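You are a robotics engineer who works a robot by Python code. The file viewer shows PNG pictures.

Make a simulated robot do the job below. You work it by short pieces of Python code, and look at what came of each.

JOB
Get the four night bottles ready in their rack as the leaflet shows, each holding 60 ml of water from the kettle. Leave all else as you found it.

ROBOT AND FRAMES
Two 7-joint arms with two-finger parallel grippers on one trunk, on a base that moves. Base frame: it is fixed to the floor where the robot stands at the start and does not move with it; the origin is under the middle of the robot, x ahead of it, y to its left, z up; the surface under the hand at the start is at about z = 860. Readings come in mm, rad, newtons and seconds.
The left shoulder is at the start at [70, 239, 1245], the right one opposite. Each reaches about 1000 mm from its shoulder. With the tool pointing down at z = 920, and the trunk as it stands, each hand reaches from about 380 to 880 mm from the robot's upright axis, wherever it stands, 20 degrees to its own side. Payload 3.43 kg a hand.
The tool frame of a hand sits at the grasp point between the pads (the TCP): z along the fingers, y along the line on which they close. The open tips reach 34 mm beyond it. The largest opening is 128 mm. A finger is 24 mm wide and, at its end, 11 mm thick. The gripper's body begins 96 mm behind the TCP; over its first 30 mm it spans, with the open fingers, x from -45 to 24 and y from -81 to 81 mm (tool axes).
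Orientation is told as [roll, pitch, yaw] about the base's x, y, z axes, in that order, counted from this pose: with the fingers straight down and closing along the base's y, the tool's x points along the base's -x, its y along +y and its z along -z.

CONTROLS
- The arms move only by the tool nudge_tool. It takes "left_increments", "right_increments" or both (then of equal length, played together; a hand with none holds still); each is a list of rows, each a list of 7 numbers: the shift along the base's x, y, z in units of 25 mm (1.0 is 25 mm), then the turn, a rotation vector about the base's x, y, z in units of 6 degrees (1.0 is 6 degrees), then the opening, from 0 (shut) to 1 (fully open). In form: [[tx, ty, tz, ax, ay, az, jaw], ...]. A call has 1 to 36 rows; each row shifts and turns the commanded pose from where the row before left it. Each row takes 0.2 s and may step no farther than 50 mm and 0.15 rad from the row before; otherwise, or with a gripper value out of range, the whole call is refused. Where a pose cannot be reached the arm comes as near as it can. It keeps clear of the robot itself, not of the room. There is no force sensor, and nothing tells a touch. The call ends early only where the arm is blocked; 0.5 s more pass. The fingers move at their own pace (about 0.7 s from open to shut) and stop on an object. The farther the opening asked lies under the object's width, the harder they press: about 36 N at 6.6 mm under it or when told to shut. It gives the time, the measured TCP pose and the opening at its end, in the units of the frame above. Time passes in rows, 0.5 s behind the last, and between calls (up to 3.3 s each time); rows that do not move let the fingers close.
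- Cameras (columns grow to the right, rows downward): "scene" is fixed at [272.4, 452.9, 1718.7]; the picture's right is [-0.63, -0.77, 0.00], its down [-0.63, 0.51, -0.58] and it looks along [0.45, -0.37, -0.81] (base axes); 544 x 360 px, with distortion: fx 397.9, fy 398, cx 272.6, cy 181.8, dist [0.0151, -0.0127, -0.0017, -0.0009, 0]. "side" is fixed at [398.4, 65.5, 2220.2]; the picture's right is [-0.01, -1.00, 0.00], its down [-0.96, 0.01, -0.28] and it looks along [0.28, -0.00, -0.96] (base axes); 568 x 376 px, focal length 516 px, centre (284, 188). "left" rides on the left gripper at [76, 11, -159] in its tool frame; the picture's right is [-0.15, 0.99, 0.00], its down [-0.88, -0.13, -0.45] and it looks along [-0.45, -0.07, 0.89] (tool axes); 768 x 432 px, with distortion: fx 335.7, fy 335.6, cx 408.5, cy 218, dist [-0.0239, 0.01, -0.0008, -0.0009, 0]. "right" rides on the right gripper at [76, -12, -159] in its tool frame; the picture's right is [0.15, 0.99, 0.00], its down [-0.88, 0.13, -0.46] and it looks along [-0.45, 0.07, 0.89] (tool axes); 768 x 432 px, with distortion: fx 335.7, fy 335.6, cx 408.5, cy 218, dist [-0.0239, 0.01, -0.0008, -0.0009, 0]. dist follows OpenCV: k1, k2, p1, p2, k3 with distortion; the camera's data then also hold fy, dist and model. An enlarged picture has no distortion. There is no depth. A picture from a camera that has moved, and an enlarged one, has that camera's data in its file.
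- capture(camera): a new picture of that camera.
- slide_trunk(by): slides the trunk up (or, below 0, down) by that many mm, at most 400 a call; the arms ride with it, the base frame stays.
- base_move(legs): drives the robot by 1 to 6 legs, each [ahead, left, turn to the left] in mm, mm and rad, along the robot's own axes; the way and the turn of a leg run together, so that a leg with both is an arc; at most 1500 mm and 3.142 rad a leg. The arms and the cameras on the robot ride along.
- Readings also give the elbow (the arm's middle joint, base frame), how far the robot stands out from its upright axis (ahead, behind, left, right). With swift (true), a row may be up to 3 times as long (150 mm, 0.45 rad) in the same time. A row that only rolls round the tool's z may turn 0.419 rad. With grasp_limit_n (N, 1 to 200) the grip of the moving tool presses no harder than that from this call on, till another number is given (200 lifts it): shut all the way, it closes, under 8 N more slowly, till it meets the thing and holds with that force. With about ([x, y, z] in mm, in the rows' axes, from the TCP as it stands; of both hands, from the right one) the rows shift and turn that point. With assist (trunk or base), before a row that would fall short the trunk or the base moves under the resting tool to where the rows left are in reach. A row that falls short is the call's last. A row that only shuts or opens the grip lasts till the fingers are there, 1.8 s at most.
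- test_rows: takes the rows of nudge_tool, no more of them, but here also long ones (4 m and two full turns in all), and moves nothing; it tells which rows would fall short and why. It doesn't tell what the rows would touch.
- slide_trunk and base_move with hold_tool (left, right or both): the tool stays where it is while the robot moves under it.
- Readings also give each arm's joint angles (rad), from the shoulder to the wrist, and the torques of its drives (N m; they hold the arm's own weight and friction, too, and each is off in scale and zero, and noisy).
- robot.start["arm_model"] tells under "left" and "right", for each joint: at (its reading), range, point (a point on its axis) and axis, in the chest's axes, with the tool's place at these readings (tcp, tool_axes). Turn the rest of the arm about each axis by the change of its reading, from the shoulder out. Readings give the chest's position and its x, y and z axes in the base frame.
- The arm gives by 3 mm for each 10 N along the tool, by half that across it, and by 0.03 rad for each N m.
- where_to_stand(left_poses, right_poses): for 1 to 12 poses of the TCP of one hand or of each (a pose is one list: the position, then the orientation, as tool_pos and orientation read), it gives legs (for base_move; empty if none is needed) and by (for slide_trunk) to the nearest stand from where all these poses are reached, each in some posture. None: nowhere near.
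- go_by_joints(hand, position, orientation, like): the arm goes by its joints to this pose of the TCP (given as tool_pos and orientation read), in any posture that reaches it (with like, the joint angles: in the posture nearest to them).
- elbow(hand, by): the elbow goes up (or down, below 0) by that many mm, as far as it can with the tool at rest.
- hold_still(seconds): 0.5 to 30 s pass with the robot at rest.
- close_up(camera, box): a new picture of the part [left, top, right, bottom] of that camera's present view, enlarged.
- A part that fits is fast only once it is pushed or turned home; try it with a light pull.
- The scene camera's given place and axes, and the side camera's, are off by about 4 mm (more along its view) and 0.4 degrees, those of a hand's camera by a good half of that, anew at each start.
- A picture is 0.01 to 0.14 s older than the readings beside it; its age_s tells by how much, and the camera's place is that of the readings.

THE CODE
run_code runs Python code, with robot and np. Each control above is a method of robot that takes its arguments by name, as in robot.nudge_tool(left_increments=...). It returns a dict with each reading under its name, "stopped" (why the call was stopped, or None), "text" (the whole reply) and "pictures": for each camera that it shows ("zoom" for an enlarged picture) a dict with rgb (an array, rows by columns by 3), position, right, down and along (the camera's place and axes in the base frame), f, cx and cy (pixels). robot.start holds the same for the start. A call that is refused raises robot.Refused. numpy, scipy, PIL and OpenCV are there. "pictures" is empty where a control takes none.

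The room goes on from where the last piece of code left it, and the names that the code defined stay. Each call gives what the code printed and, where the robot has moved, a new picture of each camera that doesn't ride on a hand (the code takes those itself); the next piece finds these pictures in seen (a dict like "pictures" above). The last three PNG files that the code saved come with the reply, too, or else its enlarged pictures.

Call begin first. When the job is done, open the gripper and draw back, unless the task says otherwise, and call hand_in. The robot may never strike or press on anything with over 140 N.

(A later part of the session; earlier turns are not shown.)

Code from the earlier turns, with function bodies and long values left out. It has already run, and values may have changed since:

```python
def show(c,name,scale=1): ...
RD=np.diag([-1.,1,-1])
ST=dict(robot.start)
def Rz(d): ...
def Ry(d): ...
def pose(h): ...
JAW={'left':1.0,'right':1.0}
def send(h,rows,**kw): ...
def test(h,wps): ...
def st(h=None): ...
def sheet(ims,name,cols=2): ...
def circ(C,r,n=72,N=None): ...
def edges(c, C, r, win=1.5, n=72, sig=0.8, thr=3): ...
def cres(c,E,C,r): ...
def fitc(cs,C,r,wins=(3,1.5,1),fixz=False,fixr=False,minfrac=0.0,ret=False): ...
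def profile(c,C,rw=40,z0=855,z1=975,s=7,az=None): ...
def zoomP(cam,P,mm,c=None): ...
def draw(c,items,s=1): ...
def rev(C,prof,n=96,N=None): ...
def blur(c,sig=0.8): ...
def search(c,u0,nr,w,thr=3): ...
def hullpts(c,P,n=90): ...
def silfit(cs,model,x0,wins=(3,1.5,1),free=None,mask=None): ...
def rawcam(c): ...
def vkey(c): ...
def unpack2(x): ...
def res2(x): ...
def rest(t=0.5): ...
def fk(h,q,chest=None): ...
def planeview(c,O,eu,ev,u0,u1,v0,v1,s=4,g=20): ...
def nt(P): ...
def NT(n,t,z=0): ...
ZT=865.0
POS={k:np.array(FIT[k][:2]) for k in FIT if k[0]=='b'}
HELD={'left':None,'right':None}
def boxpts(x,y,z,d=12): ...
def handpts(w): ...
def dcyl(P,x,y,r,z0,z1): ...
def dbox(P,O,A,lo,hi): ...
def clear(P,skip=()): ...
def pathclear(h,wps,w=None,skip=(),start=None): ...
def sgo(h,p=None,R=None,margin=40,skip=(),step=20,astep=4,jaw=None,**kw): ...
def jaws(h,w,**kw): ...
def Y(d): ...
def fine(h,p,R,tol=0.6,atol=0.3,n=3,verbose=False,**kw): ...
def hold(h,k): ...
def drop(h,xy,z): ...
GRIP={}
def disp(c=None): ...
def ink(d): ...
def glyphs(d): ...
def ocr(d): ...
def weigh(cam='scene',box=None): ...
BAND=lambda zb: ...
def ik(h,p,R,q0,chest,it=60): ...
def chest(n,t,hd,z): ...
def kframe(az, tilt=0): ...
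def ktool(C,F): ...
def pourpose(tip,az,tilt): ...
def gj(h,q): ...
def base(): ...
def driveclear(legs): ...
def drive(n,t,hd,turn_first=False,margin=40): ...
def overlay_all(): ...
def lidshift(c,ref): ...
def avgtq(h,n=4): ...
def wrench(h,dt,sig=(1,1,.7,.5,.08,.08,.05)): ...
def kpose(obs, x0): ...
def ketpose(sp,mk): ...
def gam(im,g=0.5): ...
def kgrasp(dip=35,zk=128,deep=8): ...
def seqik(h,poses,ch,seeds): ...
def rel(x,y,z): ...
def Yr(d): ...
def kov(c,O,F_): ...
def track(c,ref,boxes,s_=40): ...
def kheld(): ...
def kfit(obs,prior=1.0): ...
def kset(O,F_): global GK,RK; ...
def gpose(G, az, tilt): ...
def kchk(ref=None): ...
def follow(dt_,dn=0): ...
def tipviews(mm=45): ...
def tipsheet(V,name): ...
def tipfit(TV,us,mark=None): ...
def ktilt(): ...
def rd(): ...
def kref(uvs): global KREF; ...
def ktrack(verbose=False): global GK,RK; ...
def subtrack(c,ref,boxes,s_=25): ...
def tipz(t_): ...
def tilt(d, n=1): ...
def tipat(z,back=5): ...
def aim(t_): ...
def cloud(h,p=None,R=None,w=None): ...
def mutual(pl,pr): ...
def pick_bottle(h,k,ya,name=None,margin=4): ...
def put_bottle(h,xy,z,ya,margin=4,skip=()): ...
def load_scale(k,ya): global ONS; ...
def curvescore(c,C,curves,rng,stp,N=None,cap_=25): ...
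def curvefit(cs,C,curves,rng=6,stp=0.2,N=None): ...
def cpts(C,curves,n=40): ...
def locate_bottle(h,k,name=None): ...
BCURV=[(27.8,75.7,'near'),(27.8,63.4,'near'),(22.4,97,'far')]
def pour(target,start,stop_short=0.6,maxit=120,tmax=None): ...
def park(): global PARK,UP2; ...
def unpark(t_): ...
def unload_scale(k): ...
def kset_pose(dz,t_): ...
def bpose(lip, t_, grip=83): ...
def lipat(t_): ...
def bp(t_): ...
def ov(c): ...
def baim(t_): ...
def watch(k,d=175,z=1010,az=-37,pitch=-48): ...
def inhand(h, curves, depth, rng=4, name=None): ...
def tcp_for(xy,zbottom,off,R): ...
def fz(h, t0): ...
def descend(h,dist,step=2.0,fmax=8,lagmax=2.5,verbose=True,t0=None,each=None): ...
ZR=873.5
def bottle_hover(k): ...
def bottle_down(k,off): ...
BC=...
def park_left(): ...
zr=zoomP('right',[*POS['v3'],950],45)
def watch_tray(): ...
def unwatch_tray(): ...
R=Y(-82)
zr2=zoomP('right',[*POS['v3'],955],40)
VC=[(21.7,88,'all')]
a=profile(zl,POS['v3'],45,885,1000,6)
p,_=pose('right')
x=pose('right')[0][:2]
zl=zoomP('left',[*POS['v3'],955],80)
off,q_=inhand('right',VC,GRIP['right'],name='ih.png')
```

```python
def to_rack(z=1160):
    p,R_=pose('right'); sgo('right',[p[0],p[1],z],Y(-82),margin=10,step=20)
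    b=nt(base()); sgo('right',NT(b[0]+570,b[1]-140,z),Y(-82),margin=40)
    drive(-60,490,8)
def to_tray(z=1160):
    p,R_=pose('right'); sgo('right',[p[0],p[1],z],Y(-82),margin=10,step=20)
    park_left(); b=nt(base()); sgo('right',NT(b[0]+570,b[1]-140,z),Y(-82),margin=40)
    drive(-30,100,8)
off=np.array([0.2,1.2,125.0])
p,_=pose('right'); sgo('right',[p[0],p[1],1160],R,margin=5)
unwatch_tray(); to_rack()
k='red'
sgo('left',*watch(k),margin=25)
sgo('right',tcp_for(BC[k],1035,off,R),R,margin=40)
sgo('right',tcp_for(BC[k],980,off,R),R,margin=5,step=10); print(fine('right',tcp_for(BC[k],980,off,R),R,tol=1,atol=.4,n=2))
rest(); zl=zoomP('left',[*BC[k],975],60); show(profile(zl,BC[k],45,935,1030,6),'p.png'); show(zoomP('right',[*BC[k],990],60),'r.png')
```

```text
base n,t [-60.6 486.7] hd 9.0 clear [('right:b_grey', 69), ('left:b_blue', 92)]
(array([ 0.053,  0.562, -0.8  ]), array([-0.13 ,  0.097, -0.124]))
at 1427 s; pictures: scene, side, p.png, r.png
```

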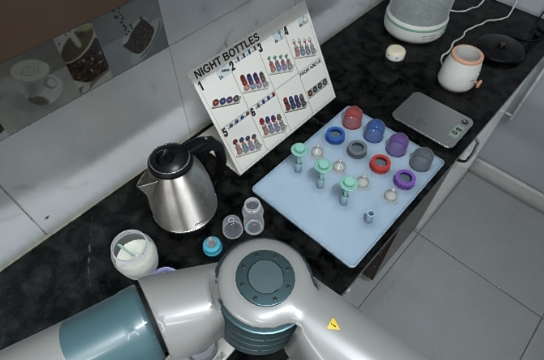

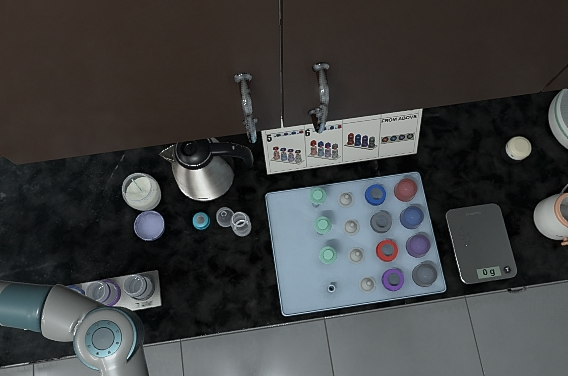

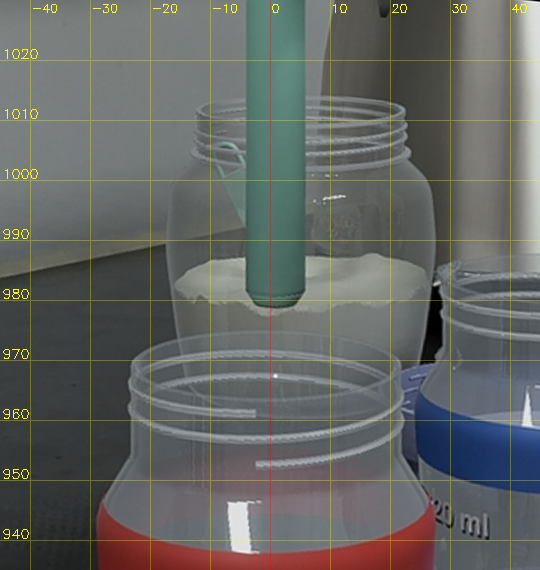

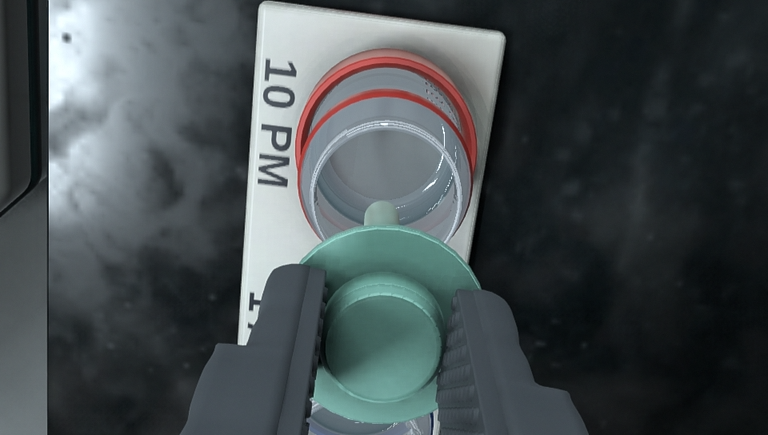

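```python
T=tcp_for(BC[k],897,off,R)
sgo('right',T,R,margin=0,skip=('b_'+k,'ring_'+k,'rack'),step=8); print(fine('right',T,R,tol=1,atol=.4,n=2))
rest(); zl=zoomP('left',[*BC[k],975],45); show(profile(zl,BC[k],40,945,1005,10),'p.png'); zr=zoomP('right',[*BC[k],970],42); show(draw(zr,cpts([*BC[k],ZR],BCURV),1.3),'r.png')
```

```text
(array([-1.047, -1.038,  0.8  ]), array([0.414, 0.347, 0.046]))
at 1431 s; pictures: scene, side, p.png, r.png
```

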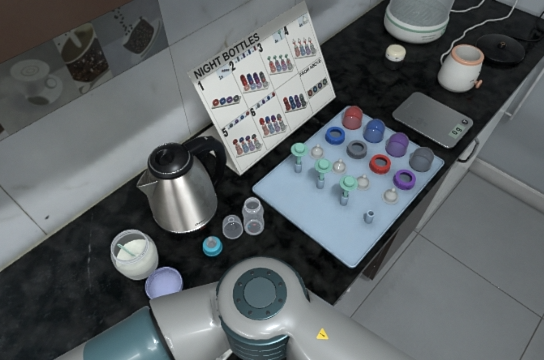

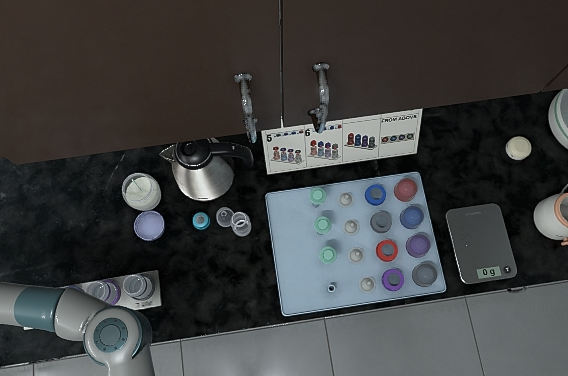

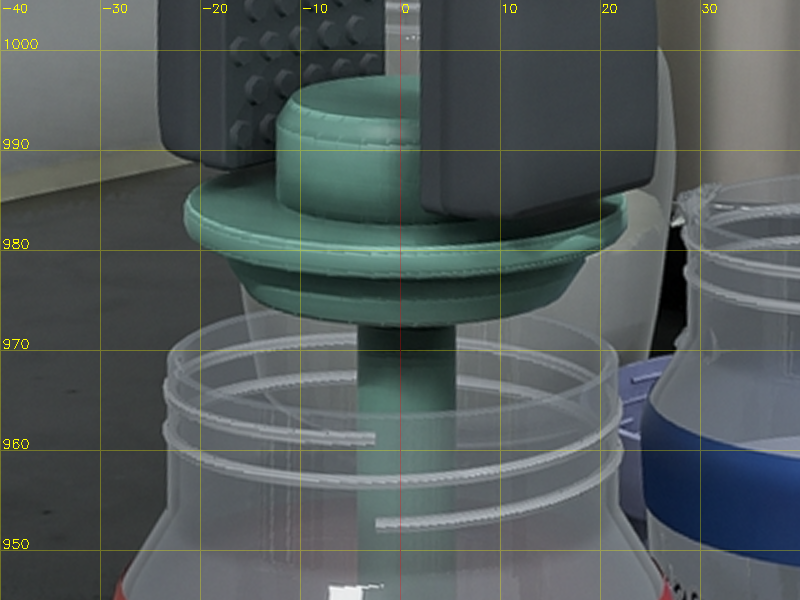

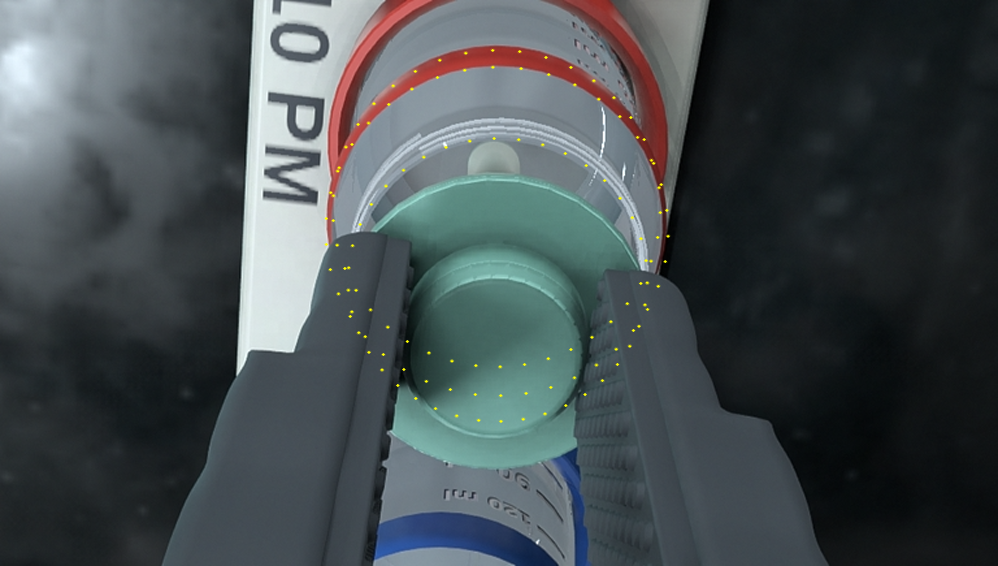

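```python
def nudge(h,d,rot=(0,0,0),**kw): return send(h,[list(np.r_[np.array(d,float)/25,np.array(rot,float)/6,JAW[h]])],**kw)
nudge('right',[0.6,0.8,-6]); print(pose('right')[0])
z,lag,f,t0=descend('right',10,step=1.5,fmax=5,lagmax=3)
rest(); zl=zoomP('left',[*BC[k],975],45); show(profile(zl,BC[k],40,945,1005,10),'p.png')
```

```text
[ 476.1  692.6 1016.5]
z1015.4 lag0.4 F-0.0 | z1012.3 lag-1.2 F-0.6 | z1013.8 lag1.8 F-0.1 | z1010.5 lag0.0 F0.0 | z1008.6 lag-0.4 F1.0 | z1008.4 lag0.9 F3.2 | z1008.4 lag1.9 F6.0
at 1436 s; pictures: scene, side, p.png
```

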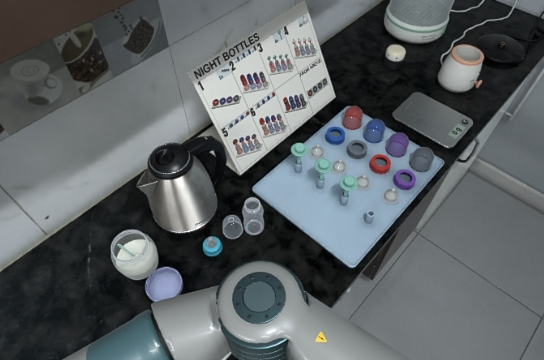

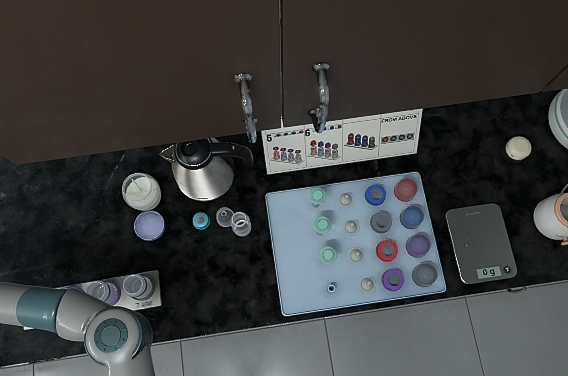

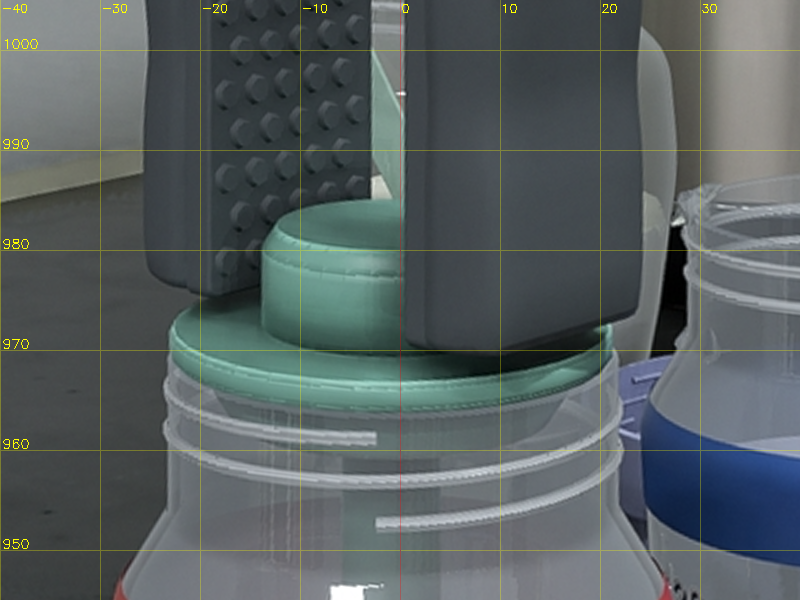

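```python
z,lag,f,t0=descend('right',3,step=1.5,fmax=12,lagmax=5,t0=t0)
ims=[profile(zoomP('left',[*BC[k],965],45),BC[k],35,925,1000,7)]
nudge('right',[0,0,9]); rest(); print(pose('right')[0],fz('right',t0).round(1))
ims.append(profile(zoomP('left',[*BC[k],965],45),BC[k],35,925,1000,7)); sheet(ims,'p.png')
```

```text
z1008.4 lag1.5 F7.7 | z1008.3 lag2.9 F12.1
[ 477.1  692.8 1012.1] [ 0.1  0.4 -1.1]
at 1439 s; pictures: scene, side, p.png
```

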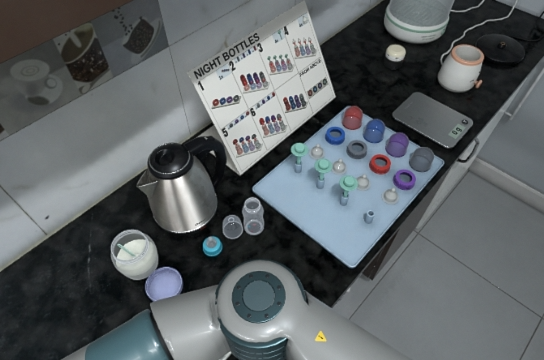

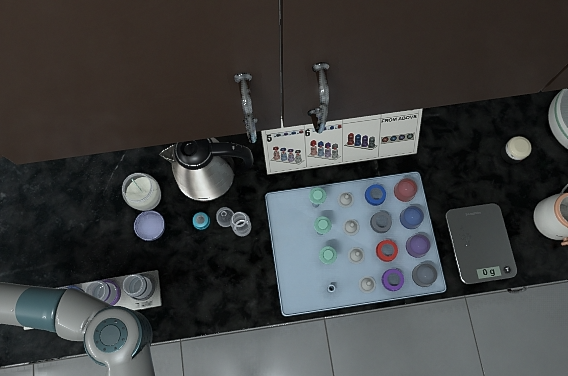

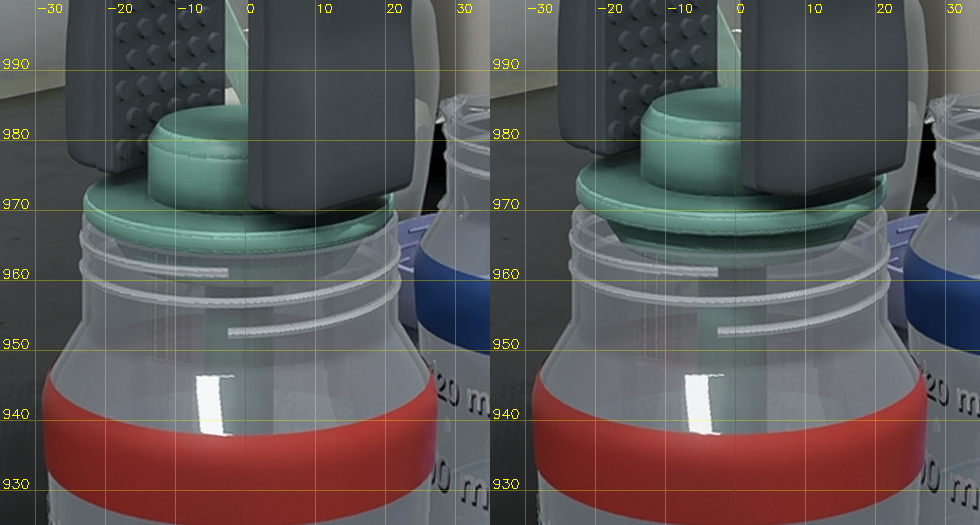

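```python
nudge('right',[0.3,0.4,-3])
z,lag,f,t0=descend('right',4,step=1.2,fmax=2.5,lagmax=3,t0=t0)
jaws('right',44); rest(); drop('right',BC[k],884.2)
p,_=pose('right'); sgo('right',[p[0],p[1],1060],R,margin=-1,skip=('v3','b_'+k),step=8); rest()
zl=zoomP('left',[*BC[k],975],45); show(profile(zl,BC[k],40,945,1005,10),'p.png'); zr=zoomP('right',[*BC[k],970],42); show(draw(zr,cpts([*BC[k],884.2],VC),1.3),'r.png')
print(curvefit([zr],[*BC[k],884.2],VC,4,0.1),BC[k])
```

```text
z1009.3 lag1.2 F3.3
(array([478.513, 693.227]), 0.44) [477.513 692.527]
at 1443 s; pictures: scene, side, p.png, r.png
```

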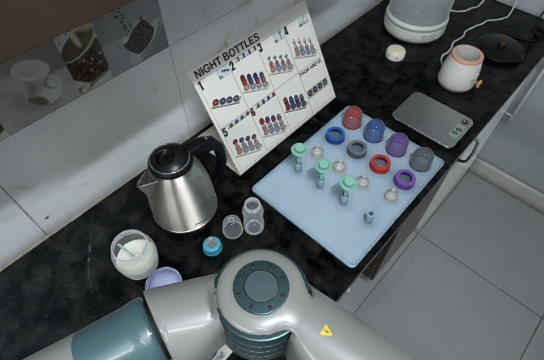

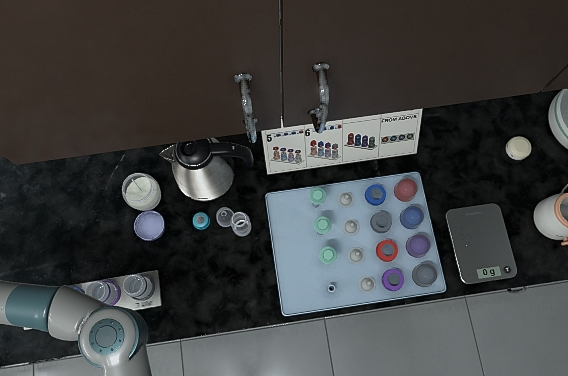

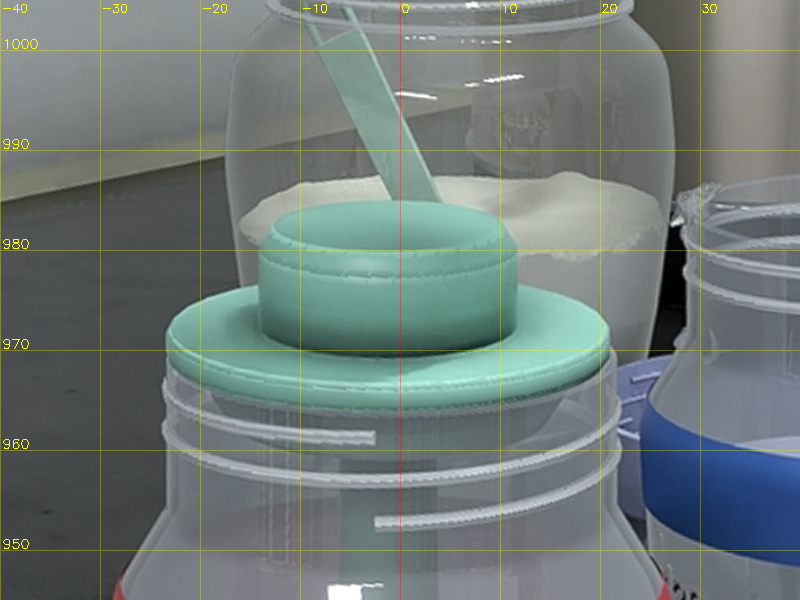

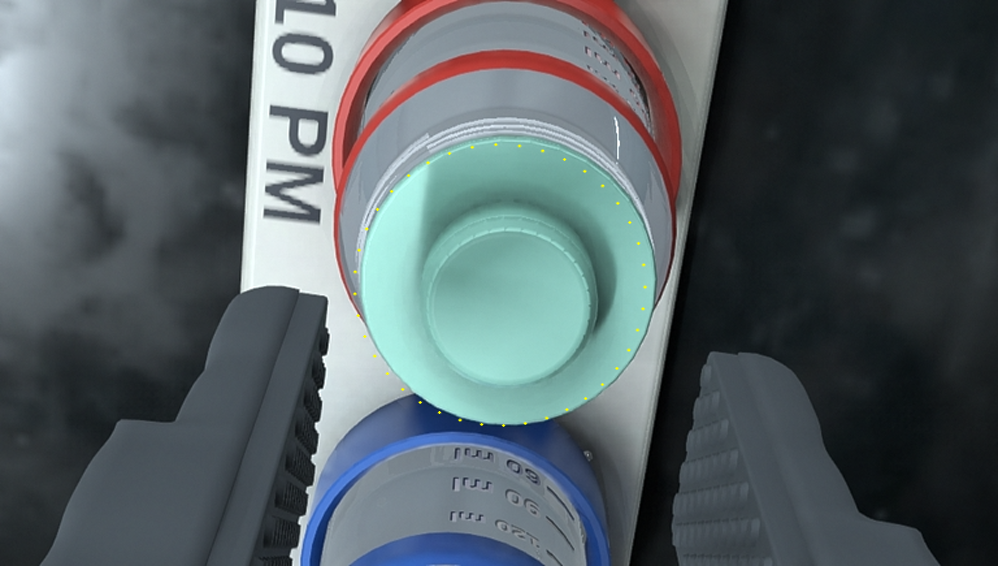

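```python
R=Y(-82); VC=[(21.8,88,'all')]; ZV=884.2
def pick_vent(v):
    sgo('right',[*POS[v],1060],R,margin=25,step=20,jaw=46/128.2); sgo('right',[*POS[v],1015],R,margin=10,skip=(v,),step=12); rest()
    zr=zoomP('right',[*POS[v],950],42); x,q_=curvefit([zr],[*POS[v],ZT],VC,5,0.1); print(v,x.round(1),(x-POS[v]).round(1),q_)
    if np.linalg.norm(x-POS[v])>4 or q_>0.75: show(draw(zr,cpts([*x,ZT],VC),1.3),'r.png'); raise RuntimeError('vent?')
    POS[v]=x
    sgo('right',[*x,996],R,margin=0,skip=(v,),step=8); fine('right',np.r_[x,996],R,tol=1.3,atol=.6,n=2)
    sgo('right',[*x,989],R,margin=0,skip=(v,),step=4); print(fine('right',np.r_[x,989],R,tol=1.2,atol=.6,n=2))
    jaws('right',0,grasp_limit_n=16); rest(); w=ST['right_grip_width']; print('w',w,pose('right')[0])
    if not 23.5<w<26.5: raise RuntimeError('bad grip')
    hold('right',v); p,_=pose('right')
    sgo('right',[*x,1045],R,margin=-10,skip=('tray',),step=6)
    off,q_=inhand('right',VC,GRIP['right']+0.7,name='ih.png'); print('off',off.round(1),q_,ST['right_grip_width'])
    off[1]=np.clip(off[1],0,1.2)
    return off
def lateral(c,C,curves,rng=5):
    # component of a part's axis across the line of sight
    x,q_=curvefit([c],C,curves,rng,0.1); d=np.array(C[:2])-c['position'][:2]; d/=np.linalg.norm(d); e=np.array([d[1],-d[0]])
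    return e,float((x-np.array(C[:2]))@e),q_
def views(k,z0=945,z1=1005,zc=975):
    rest(); zl=zoomP('left',[*BC[k],zc],48); zr=zoomP('right',[*BC[k],970],42)
    show(profile(zl,BC[k],40,z0,z1,9),'p.png'); show(draw(zr,cpts([*BC[k],ZR],BCURV[:2]),1.2),'r.png'); return zl,zr
def hover_vent(k,off):
    sgo('left',*watch(k if k!='grey' else 'purple'),margin=25)
    sgo('right',tcp_for(BC[k],1035,off,R),R,margin=40)
    T=tcp_for(BC[k],980,off,R); sgo('right',T,R,margin=5,step=12); fine('right',T,R,tol=1.5,atol=.6,n=2)
    T=tcp_for(BC[k],897,off,R); sgo('right',T,R,margin=0,skip=('b_'+k,'ring_'+k,'rack'),step=8); print(fine('right',T,R,tol=1.5,atol=.6,n=2))
    return views(k)
to_tray(); off=pick_vent('v2'); to_rack(); k='blue'; zl,zr=hover_vent(k,off)
```

```text
base n,t [-25.2 100.3] hd 8.31 clear [('left:b_purple', 88), ('left:b_blue', 89)]
v2 [589.6 -41. ] [-1.   0.9] 0.2
(array([0.072, 0.278, 0.5  ]), array([ 0.008, -0.057,  0.506]))
w 25.2 [589.6 -40.8 988.6]
off [  0.6   1.2 124.3] 0.49 25.2
base n,t [-59.7 479.3] hd 8.77 clear [('right:b_grey', 70), ('left:b_blue', 86)]
(array([-0.393,  1.654,  0.3  ]), array([-0.251,  0.139,  0.277]))
at 1484 s; pictures: scene, side, ih.png, p.png, r.png
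```

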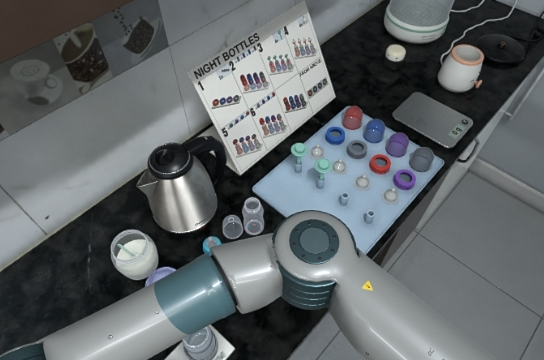

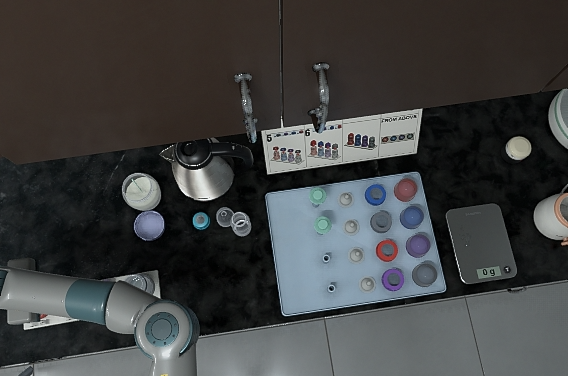

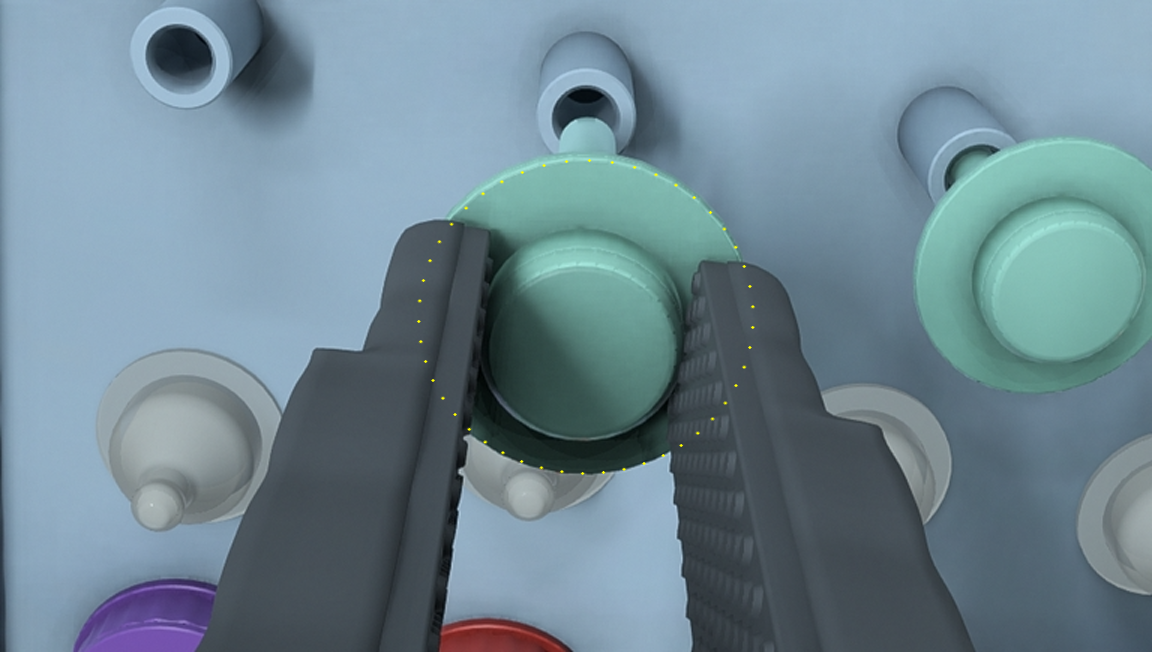

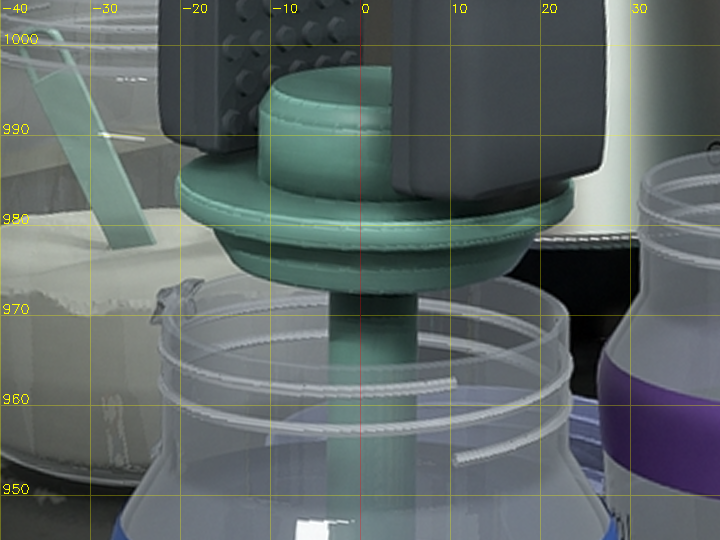

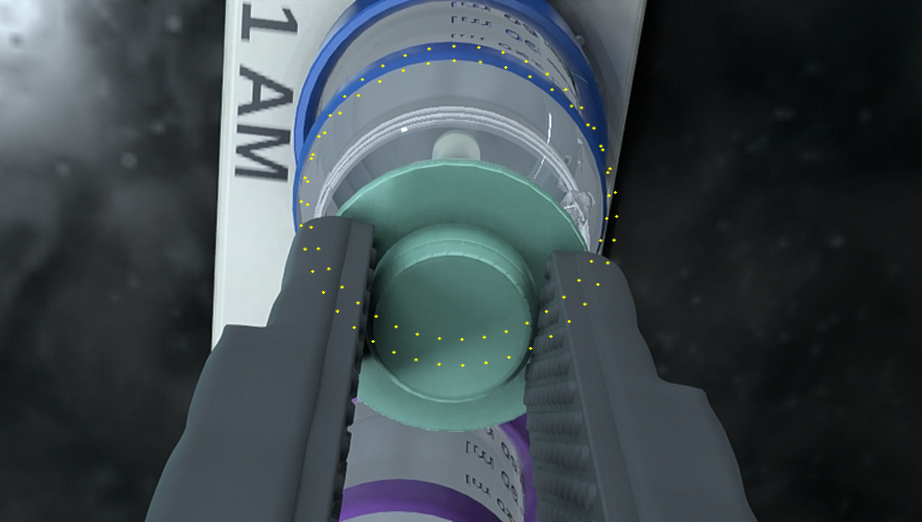

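```python
def relerr(k,zl,zr,zbot,cl,cr,xy=None):
    A=[];b=[]
    for c,cv in((zl,cl),(zr,cr)):
        e,lb,q1=lateral(c,[*BC[k],ZR],BCURV[:2],4); e2,lp,q2=lateral(c,[*BC[k],zbot],cv,5)
        print('  e',e.round(2),'bottle',round(lb,2),q1,'part',round(lp,2),q2); A.append(e); b.append(lb-lp)
    return np.linalg.solve(np.array(A),np.array(b))
zb=pose('right')[0][2]-off[2]
VCL=[(22,87.7,'near'),(22,86,'near'),(13,88.5,'near'),(15.5,78,'near')]
d=relerr(k,zl,zr,zb,VCL,VC); print(d)
```

```text
e [-0.62 -0.78] bottle 0.53 0.61 part 1.66 0.97
  e [-0.95 -0.31] bottle 1.46 0.71 part 1.44 0.77
[-0.658  1.979]
at 1484 s; pictures: none, as the robot has not moved
```

```python
def seat_vent(k,d):
    v=HELD['right']
    nudge('right',[d[0],d[1],-7]); print(pose('right')[0])
    z,lag,f,t0=descend('right',9,step=1.5,fmax=3,lagmax=3)
    if z>1011: views(k); raise RuntimeError('not down')
    jaws('right',44); rest(); drop('right',BC[k],ZV)
    p,_=pose('right'); sgo('right',[p[0],p[1],1050],R,margin=-1,skip=(v,'b_'+k),step=8)
    zl,zr=views(k); print('left to correct',relerr(k,zl,zr,ZV,VCL[:3],VC).round(1))
seat_vent(k,d*0.9)
```

```text
[ 492.   606.9 1014. ]
z1012.6 lag0.1 F-0.0 | z1010.8 lag-0.2 F-0.3 | z1009.0 lag-0.5 F-0.2 | z1009.4 lag1.4 F0.9 | z1009.4 lag2.9 F3.2
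  e [-0.62 -0.78] bottle 0.61 0.62 part 0.04 0.87
  e [-0.96 -0.29] bottle 0.99 0.83 part 0.24 0.53
left to correct [-0.7 -0.1]
at 1491 s; pictures: scene, side, p.png, r.png
```

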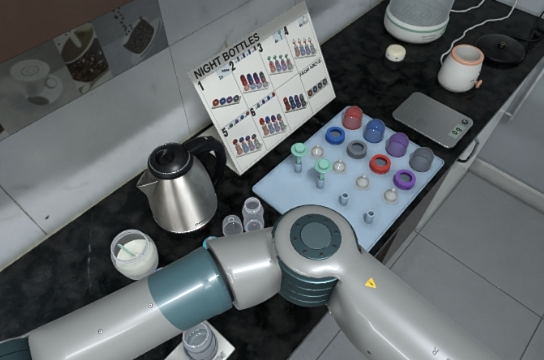

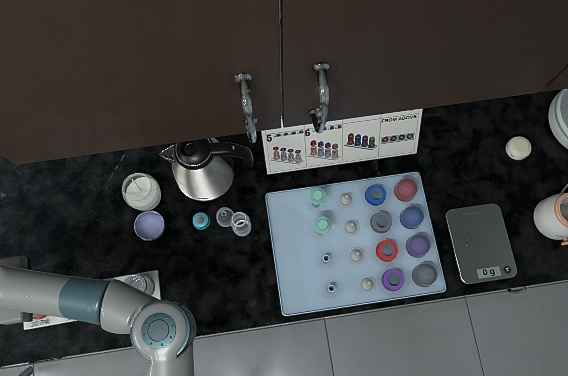

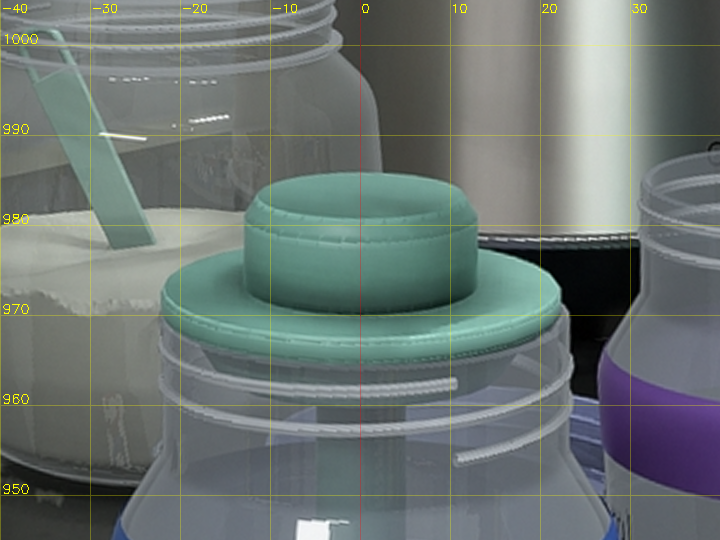

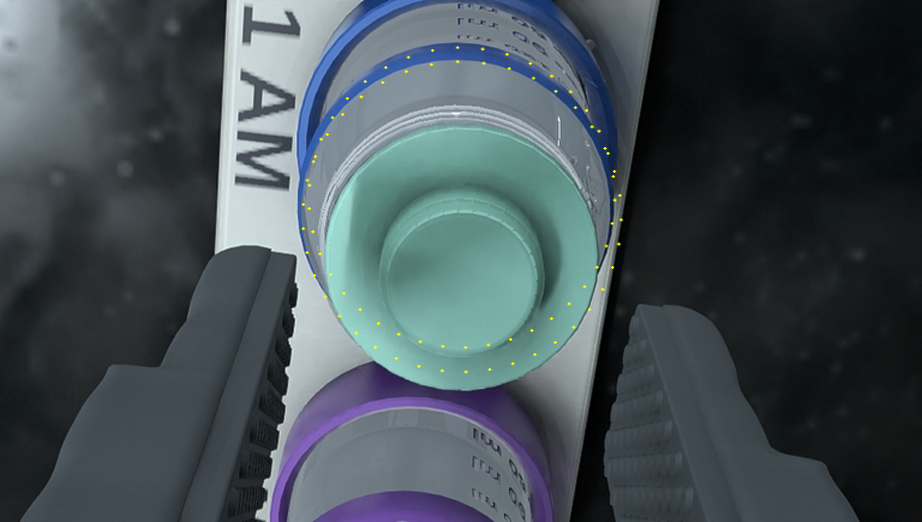

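```python
to_tray(); off=pick_vent('v1'); to_rack(); k='purple'; zl,zr=hover_vent(k,off)
d=relerr(k,zl,zr,pose('right')[0][2]-off[2],VCL,VC); print(d)
```

```text
base n,t [-33.5  98.3] hd 7.33 clear [('left:b_purple', 89), ('left:b_blue', 89)]
v1 [666.3 -32.7] [-0.8 -1.7] 0.24
(array([ 1.521, -0.465, -1.8  ]), array([0.268, 0.153, 0.334]))
w 25.0 [665.2 -32.1 991.2]
off [  0.5  -0.4 126.9] 0.45 25.0
base n,t [-60.5 501.1] hd 8.02 clear [('right:b_grey', 66), ('left:v2', 86)]
(array([-0.804,  0.561, -0.502]), array([-0.09 , -0.186,  0.162]))
  e [-0.62 -0.78] bottle -0.13 0.47 part -0.05 0.84
  e [-0.96 -0.29] bottle -0.38 0.7 part 0.22 0.99
[ 0.774 -0.508]
at 1532 s; pictures: scene, side, ih.png, p.png, r.png
```

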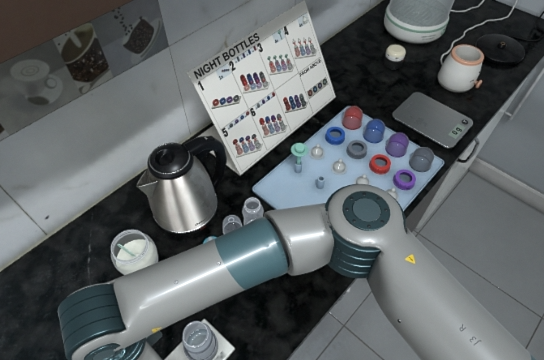

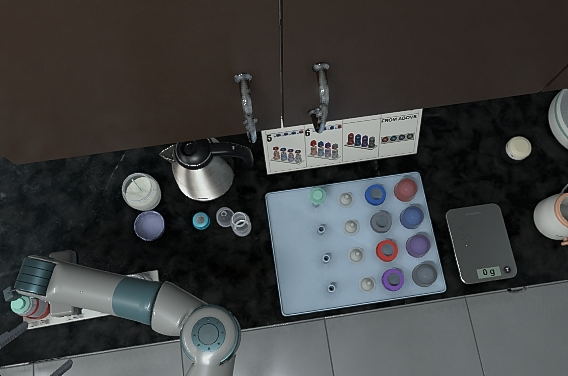

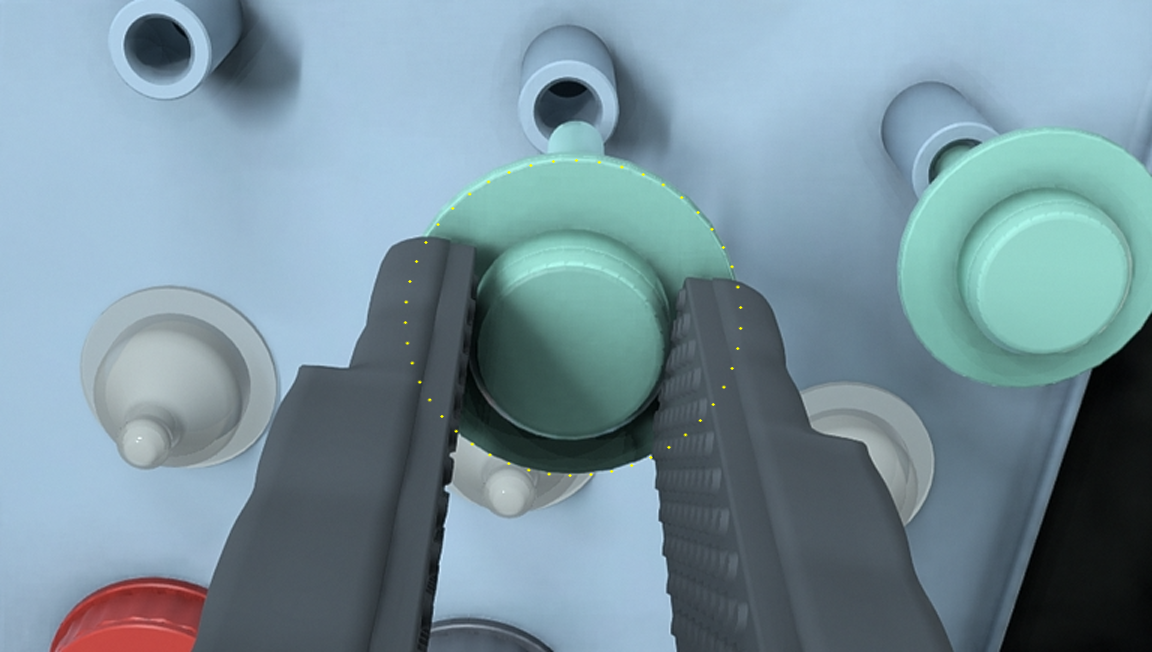

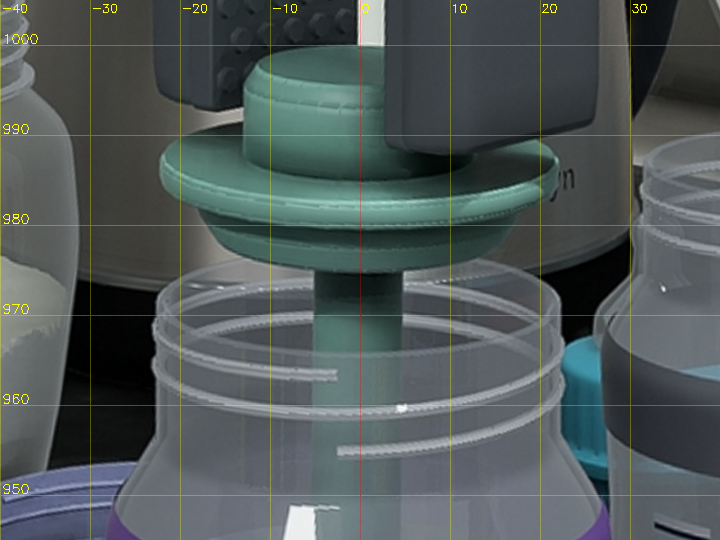

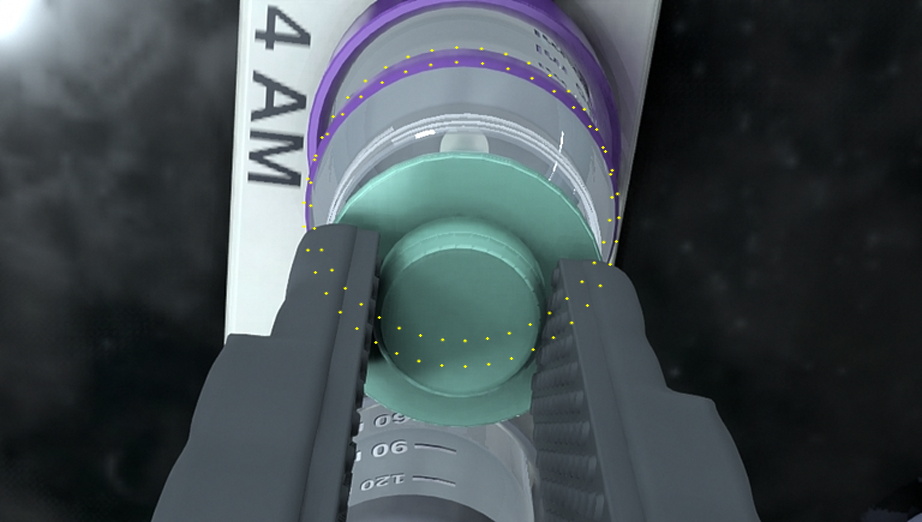

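```python
def seat_vent(k,d,off):
    v=HELD['right']
    nudge('right',[d[0],d[1],-7]); print(pose('right')[0])
    z,lag,f,t0=descend('right',12,step=1.5,fmax=2.5,lagmax=3)
    if z>ZV+off[2]+2.5: views(k); raise RuntimeError('not down')
    jaws('right',44); rest(); drop('right',BC[k],ZV)
    p,_=pose('right'); sgo('right',[p[0],p[1],1050],R,margin=-1,skip=(v,'b_'+k),step=8)
    zl,zr=views(k); print('left to correct',relerr(k,zl,zr,ZV,VCL[:3],VC).round(1))
seat_vent(k,np.array([0.3,-0.2]),off)
```

```text
[ 506.9  520.  1016.3]
z1015.4 lag0.6 F-0.0 | z1013.8 lag0.5 F-0.4 | z1012.8 lag1.0 F0.8 | z1011.7 lag1.4 F0.9 | z1010.6 lag1.8 F2.6
  e [-0.62 -0.78] bottle -0.13 0.47 part 0.33 0.79
  e [-0.95 -0.3 ] bottle -0.67 0.85 part -0.39 0.51
left to correct [0.2 0.5]
at 1539 s; pictures: scene, side, p.png, r.png
```

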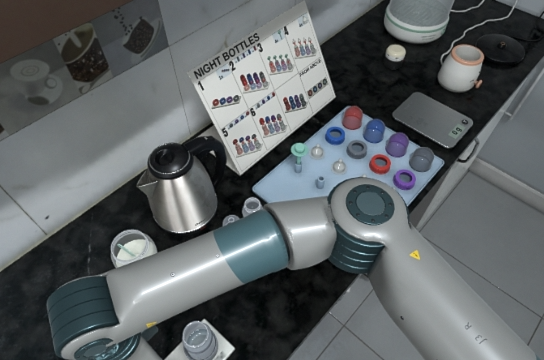

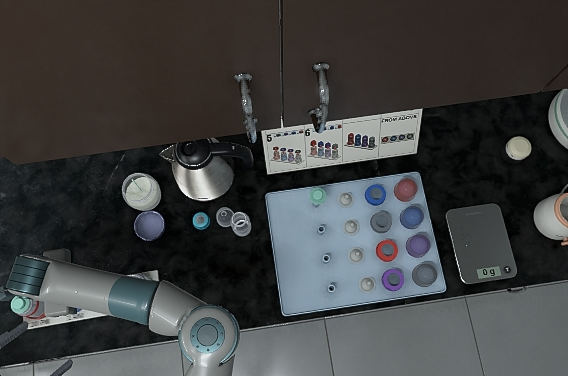

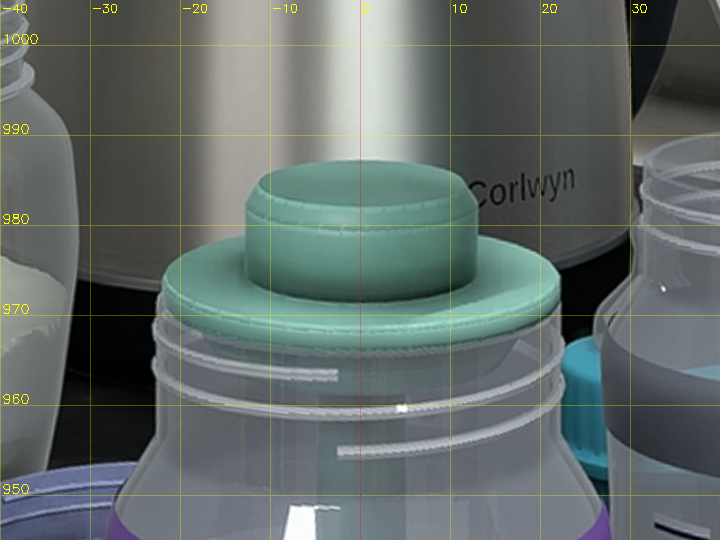

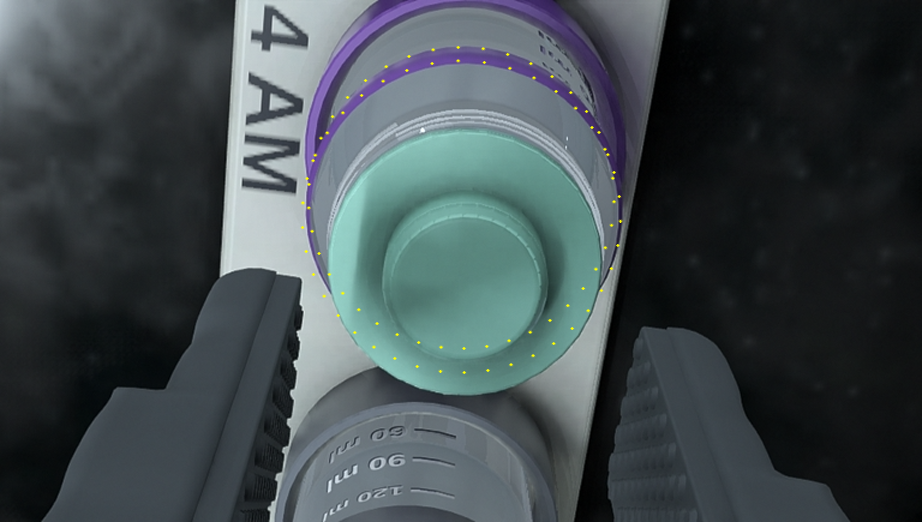

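```python
assert HELD['right'] is None
to_tray(); off=pick_vent('v0'); to_rack(); k='grey'; zl,zr=hover_vent(k,off)
d=relerr(k,zl,zr,pose('right')[0][2]-off[2],VCL,VC); print(d)
```

```text
base n,t [-32.7 111. ] hd 7.91 clear [('left:b_blue', 88), ('left:v2', 88)]
v0 [743.4 -20.7] [-0.7 -0.5] 0.25
(array([-0.647,  0.836, -0.2  ]), array([-0.251,  0.138, -0.124]))
w 24.9 [743.8 -21.6 989.5]
off [  0.9   0.1 125.2] 0.41 24.9
base n,t [-55.4 488. ] hd 7.28 clear [('right:b_grey', 68), ('left:b_blue', 88)]
Traceback (most recent call last):
  File "code131", line 2, in <module>
    to_tray(); off=pick_vent('v0'); to_rack(); k='grey'; zl,zr=hover_vent(k,off)
                                                               ~~~~~~~~~~^^^^^^^
  File "code126", line 24, in hover_vent
    sgo('left',*watch(k if k!='grey' else 'purple'),margin=25)
    ~~~^^^^^^^^^^^^^^^^^^^^^^^^^^^^^^^^^^^^^^^^^^^^^^^^^^^^^^^
  File "code34", line 62, in sgo
    return go(h,p,R,step,astep,jaw,**kw)
  File "code9", line 8, in go
    if not t.startswith('every row'): raise RuntimeError('unreachable: '+t)
                                      ^^^^^^^^^^^^^^^^^^^^^^^^^^^^^^^^^^^^^
RuntimeError: unreachable: left hand would fall short: row 1 (row 1: joint 4 at its end (1 is at the shoulder); short by 138.0 mm and 0.0 rad; another posture of the arm reaches the last pose; with assist the robot looks for a place from which the rows are in reach)
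at 1573 s; pictures: scene, side, ih.png
```

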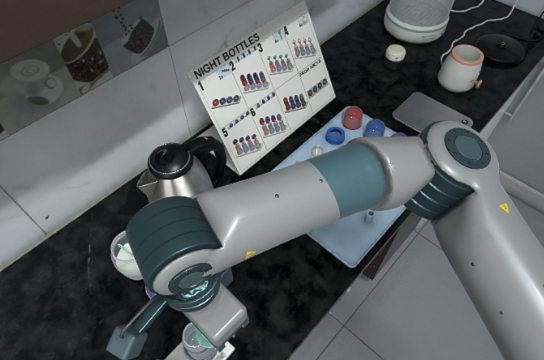

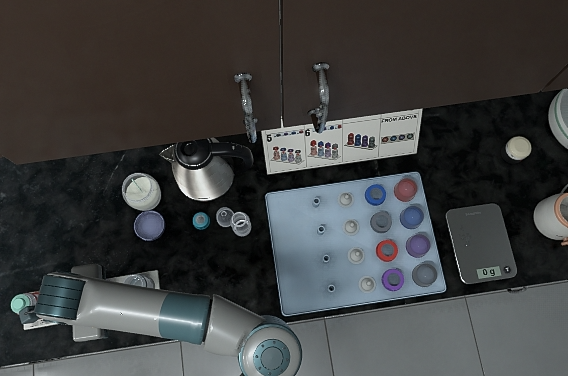

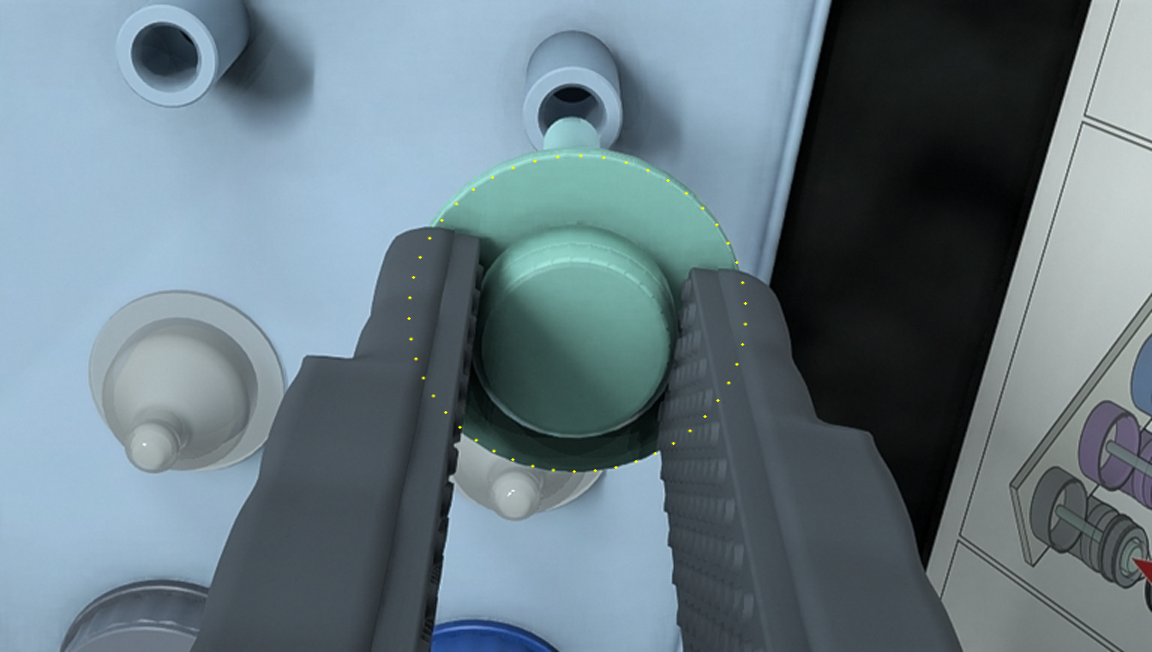

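```python
def left_to(P,R_,margin=25):
    if test('left',[(P,R_)]).startswith('every row'): return sgo('left',P,R_,margin=margin)
    p0,R0_=pose('left'); b=nt(base())
    for dn,dz in[(15,-15),(30,-15),(45,0),(30,-35),(55,-20)]:
        M=(p0+P)/2+NT(dn,0,dz)
        if test('left',[(M,R_),(P,R_)]).startswith('every row') and pathclear('left',[(M,R_),(P,R_)])[0][1]>margin:
            sgo('left',M,R_,margin=margin); return sgo('left',P,R_,margin=margin)
    raise RuntimeError('no way for left')
def park_left():
    b=nt(base()); return left_to(NT(b[0]+470,b[1]+370,1045),Rz(-37)@Ry(-48)@RD)
def look(k): return left_to(*watch(k if k!='grey' else 'purple'))
def hover_vent(k,off):
    look(k)
    sgo('right',tcp_for(BC[k],1035,off,R),R,margin=40)
    T=tcp_for(BC[k],980,off,R); sgo('right',T,R,margin=5,step=12); fine('right',T,R,tol=1.5,atol=.6,n=2)
    T=tcp_for(BC[k],897,off,R); sgo('right',T,R,margin=0,skip=('b_'+k,'ring_'+k,'rack'),step=8); print(fine('right',T,R,tol=1.5,atol=.6,n=2))
    return views(k)
zl,zr=hover_vent(k,off)
d=relerr(k,zl,zr,pose('right')[0][2]-off[2],VCL,VC); print(d)
```

```text
(array([ 0.961, -0.093, -0.398]), array([-0.113, -0.016,  0.048]))
  e [-0.73 -0.68] bottle 2.31 0.58 part 0.49 0.93
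  e [-0.96 -0.28] bottle 1.04 0.82 part -0.37 0.72
[-0.995 -1.604]
at 1584 s; pictures: scene, side, p.png, r.png
```

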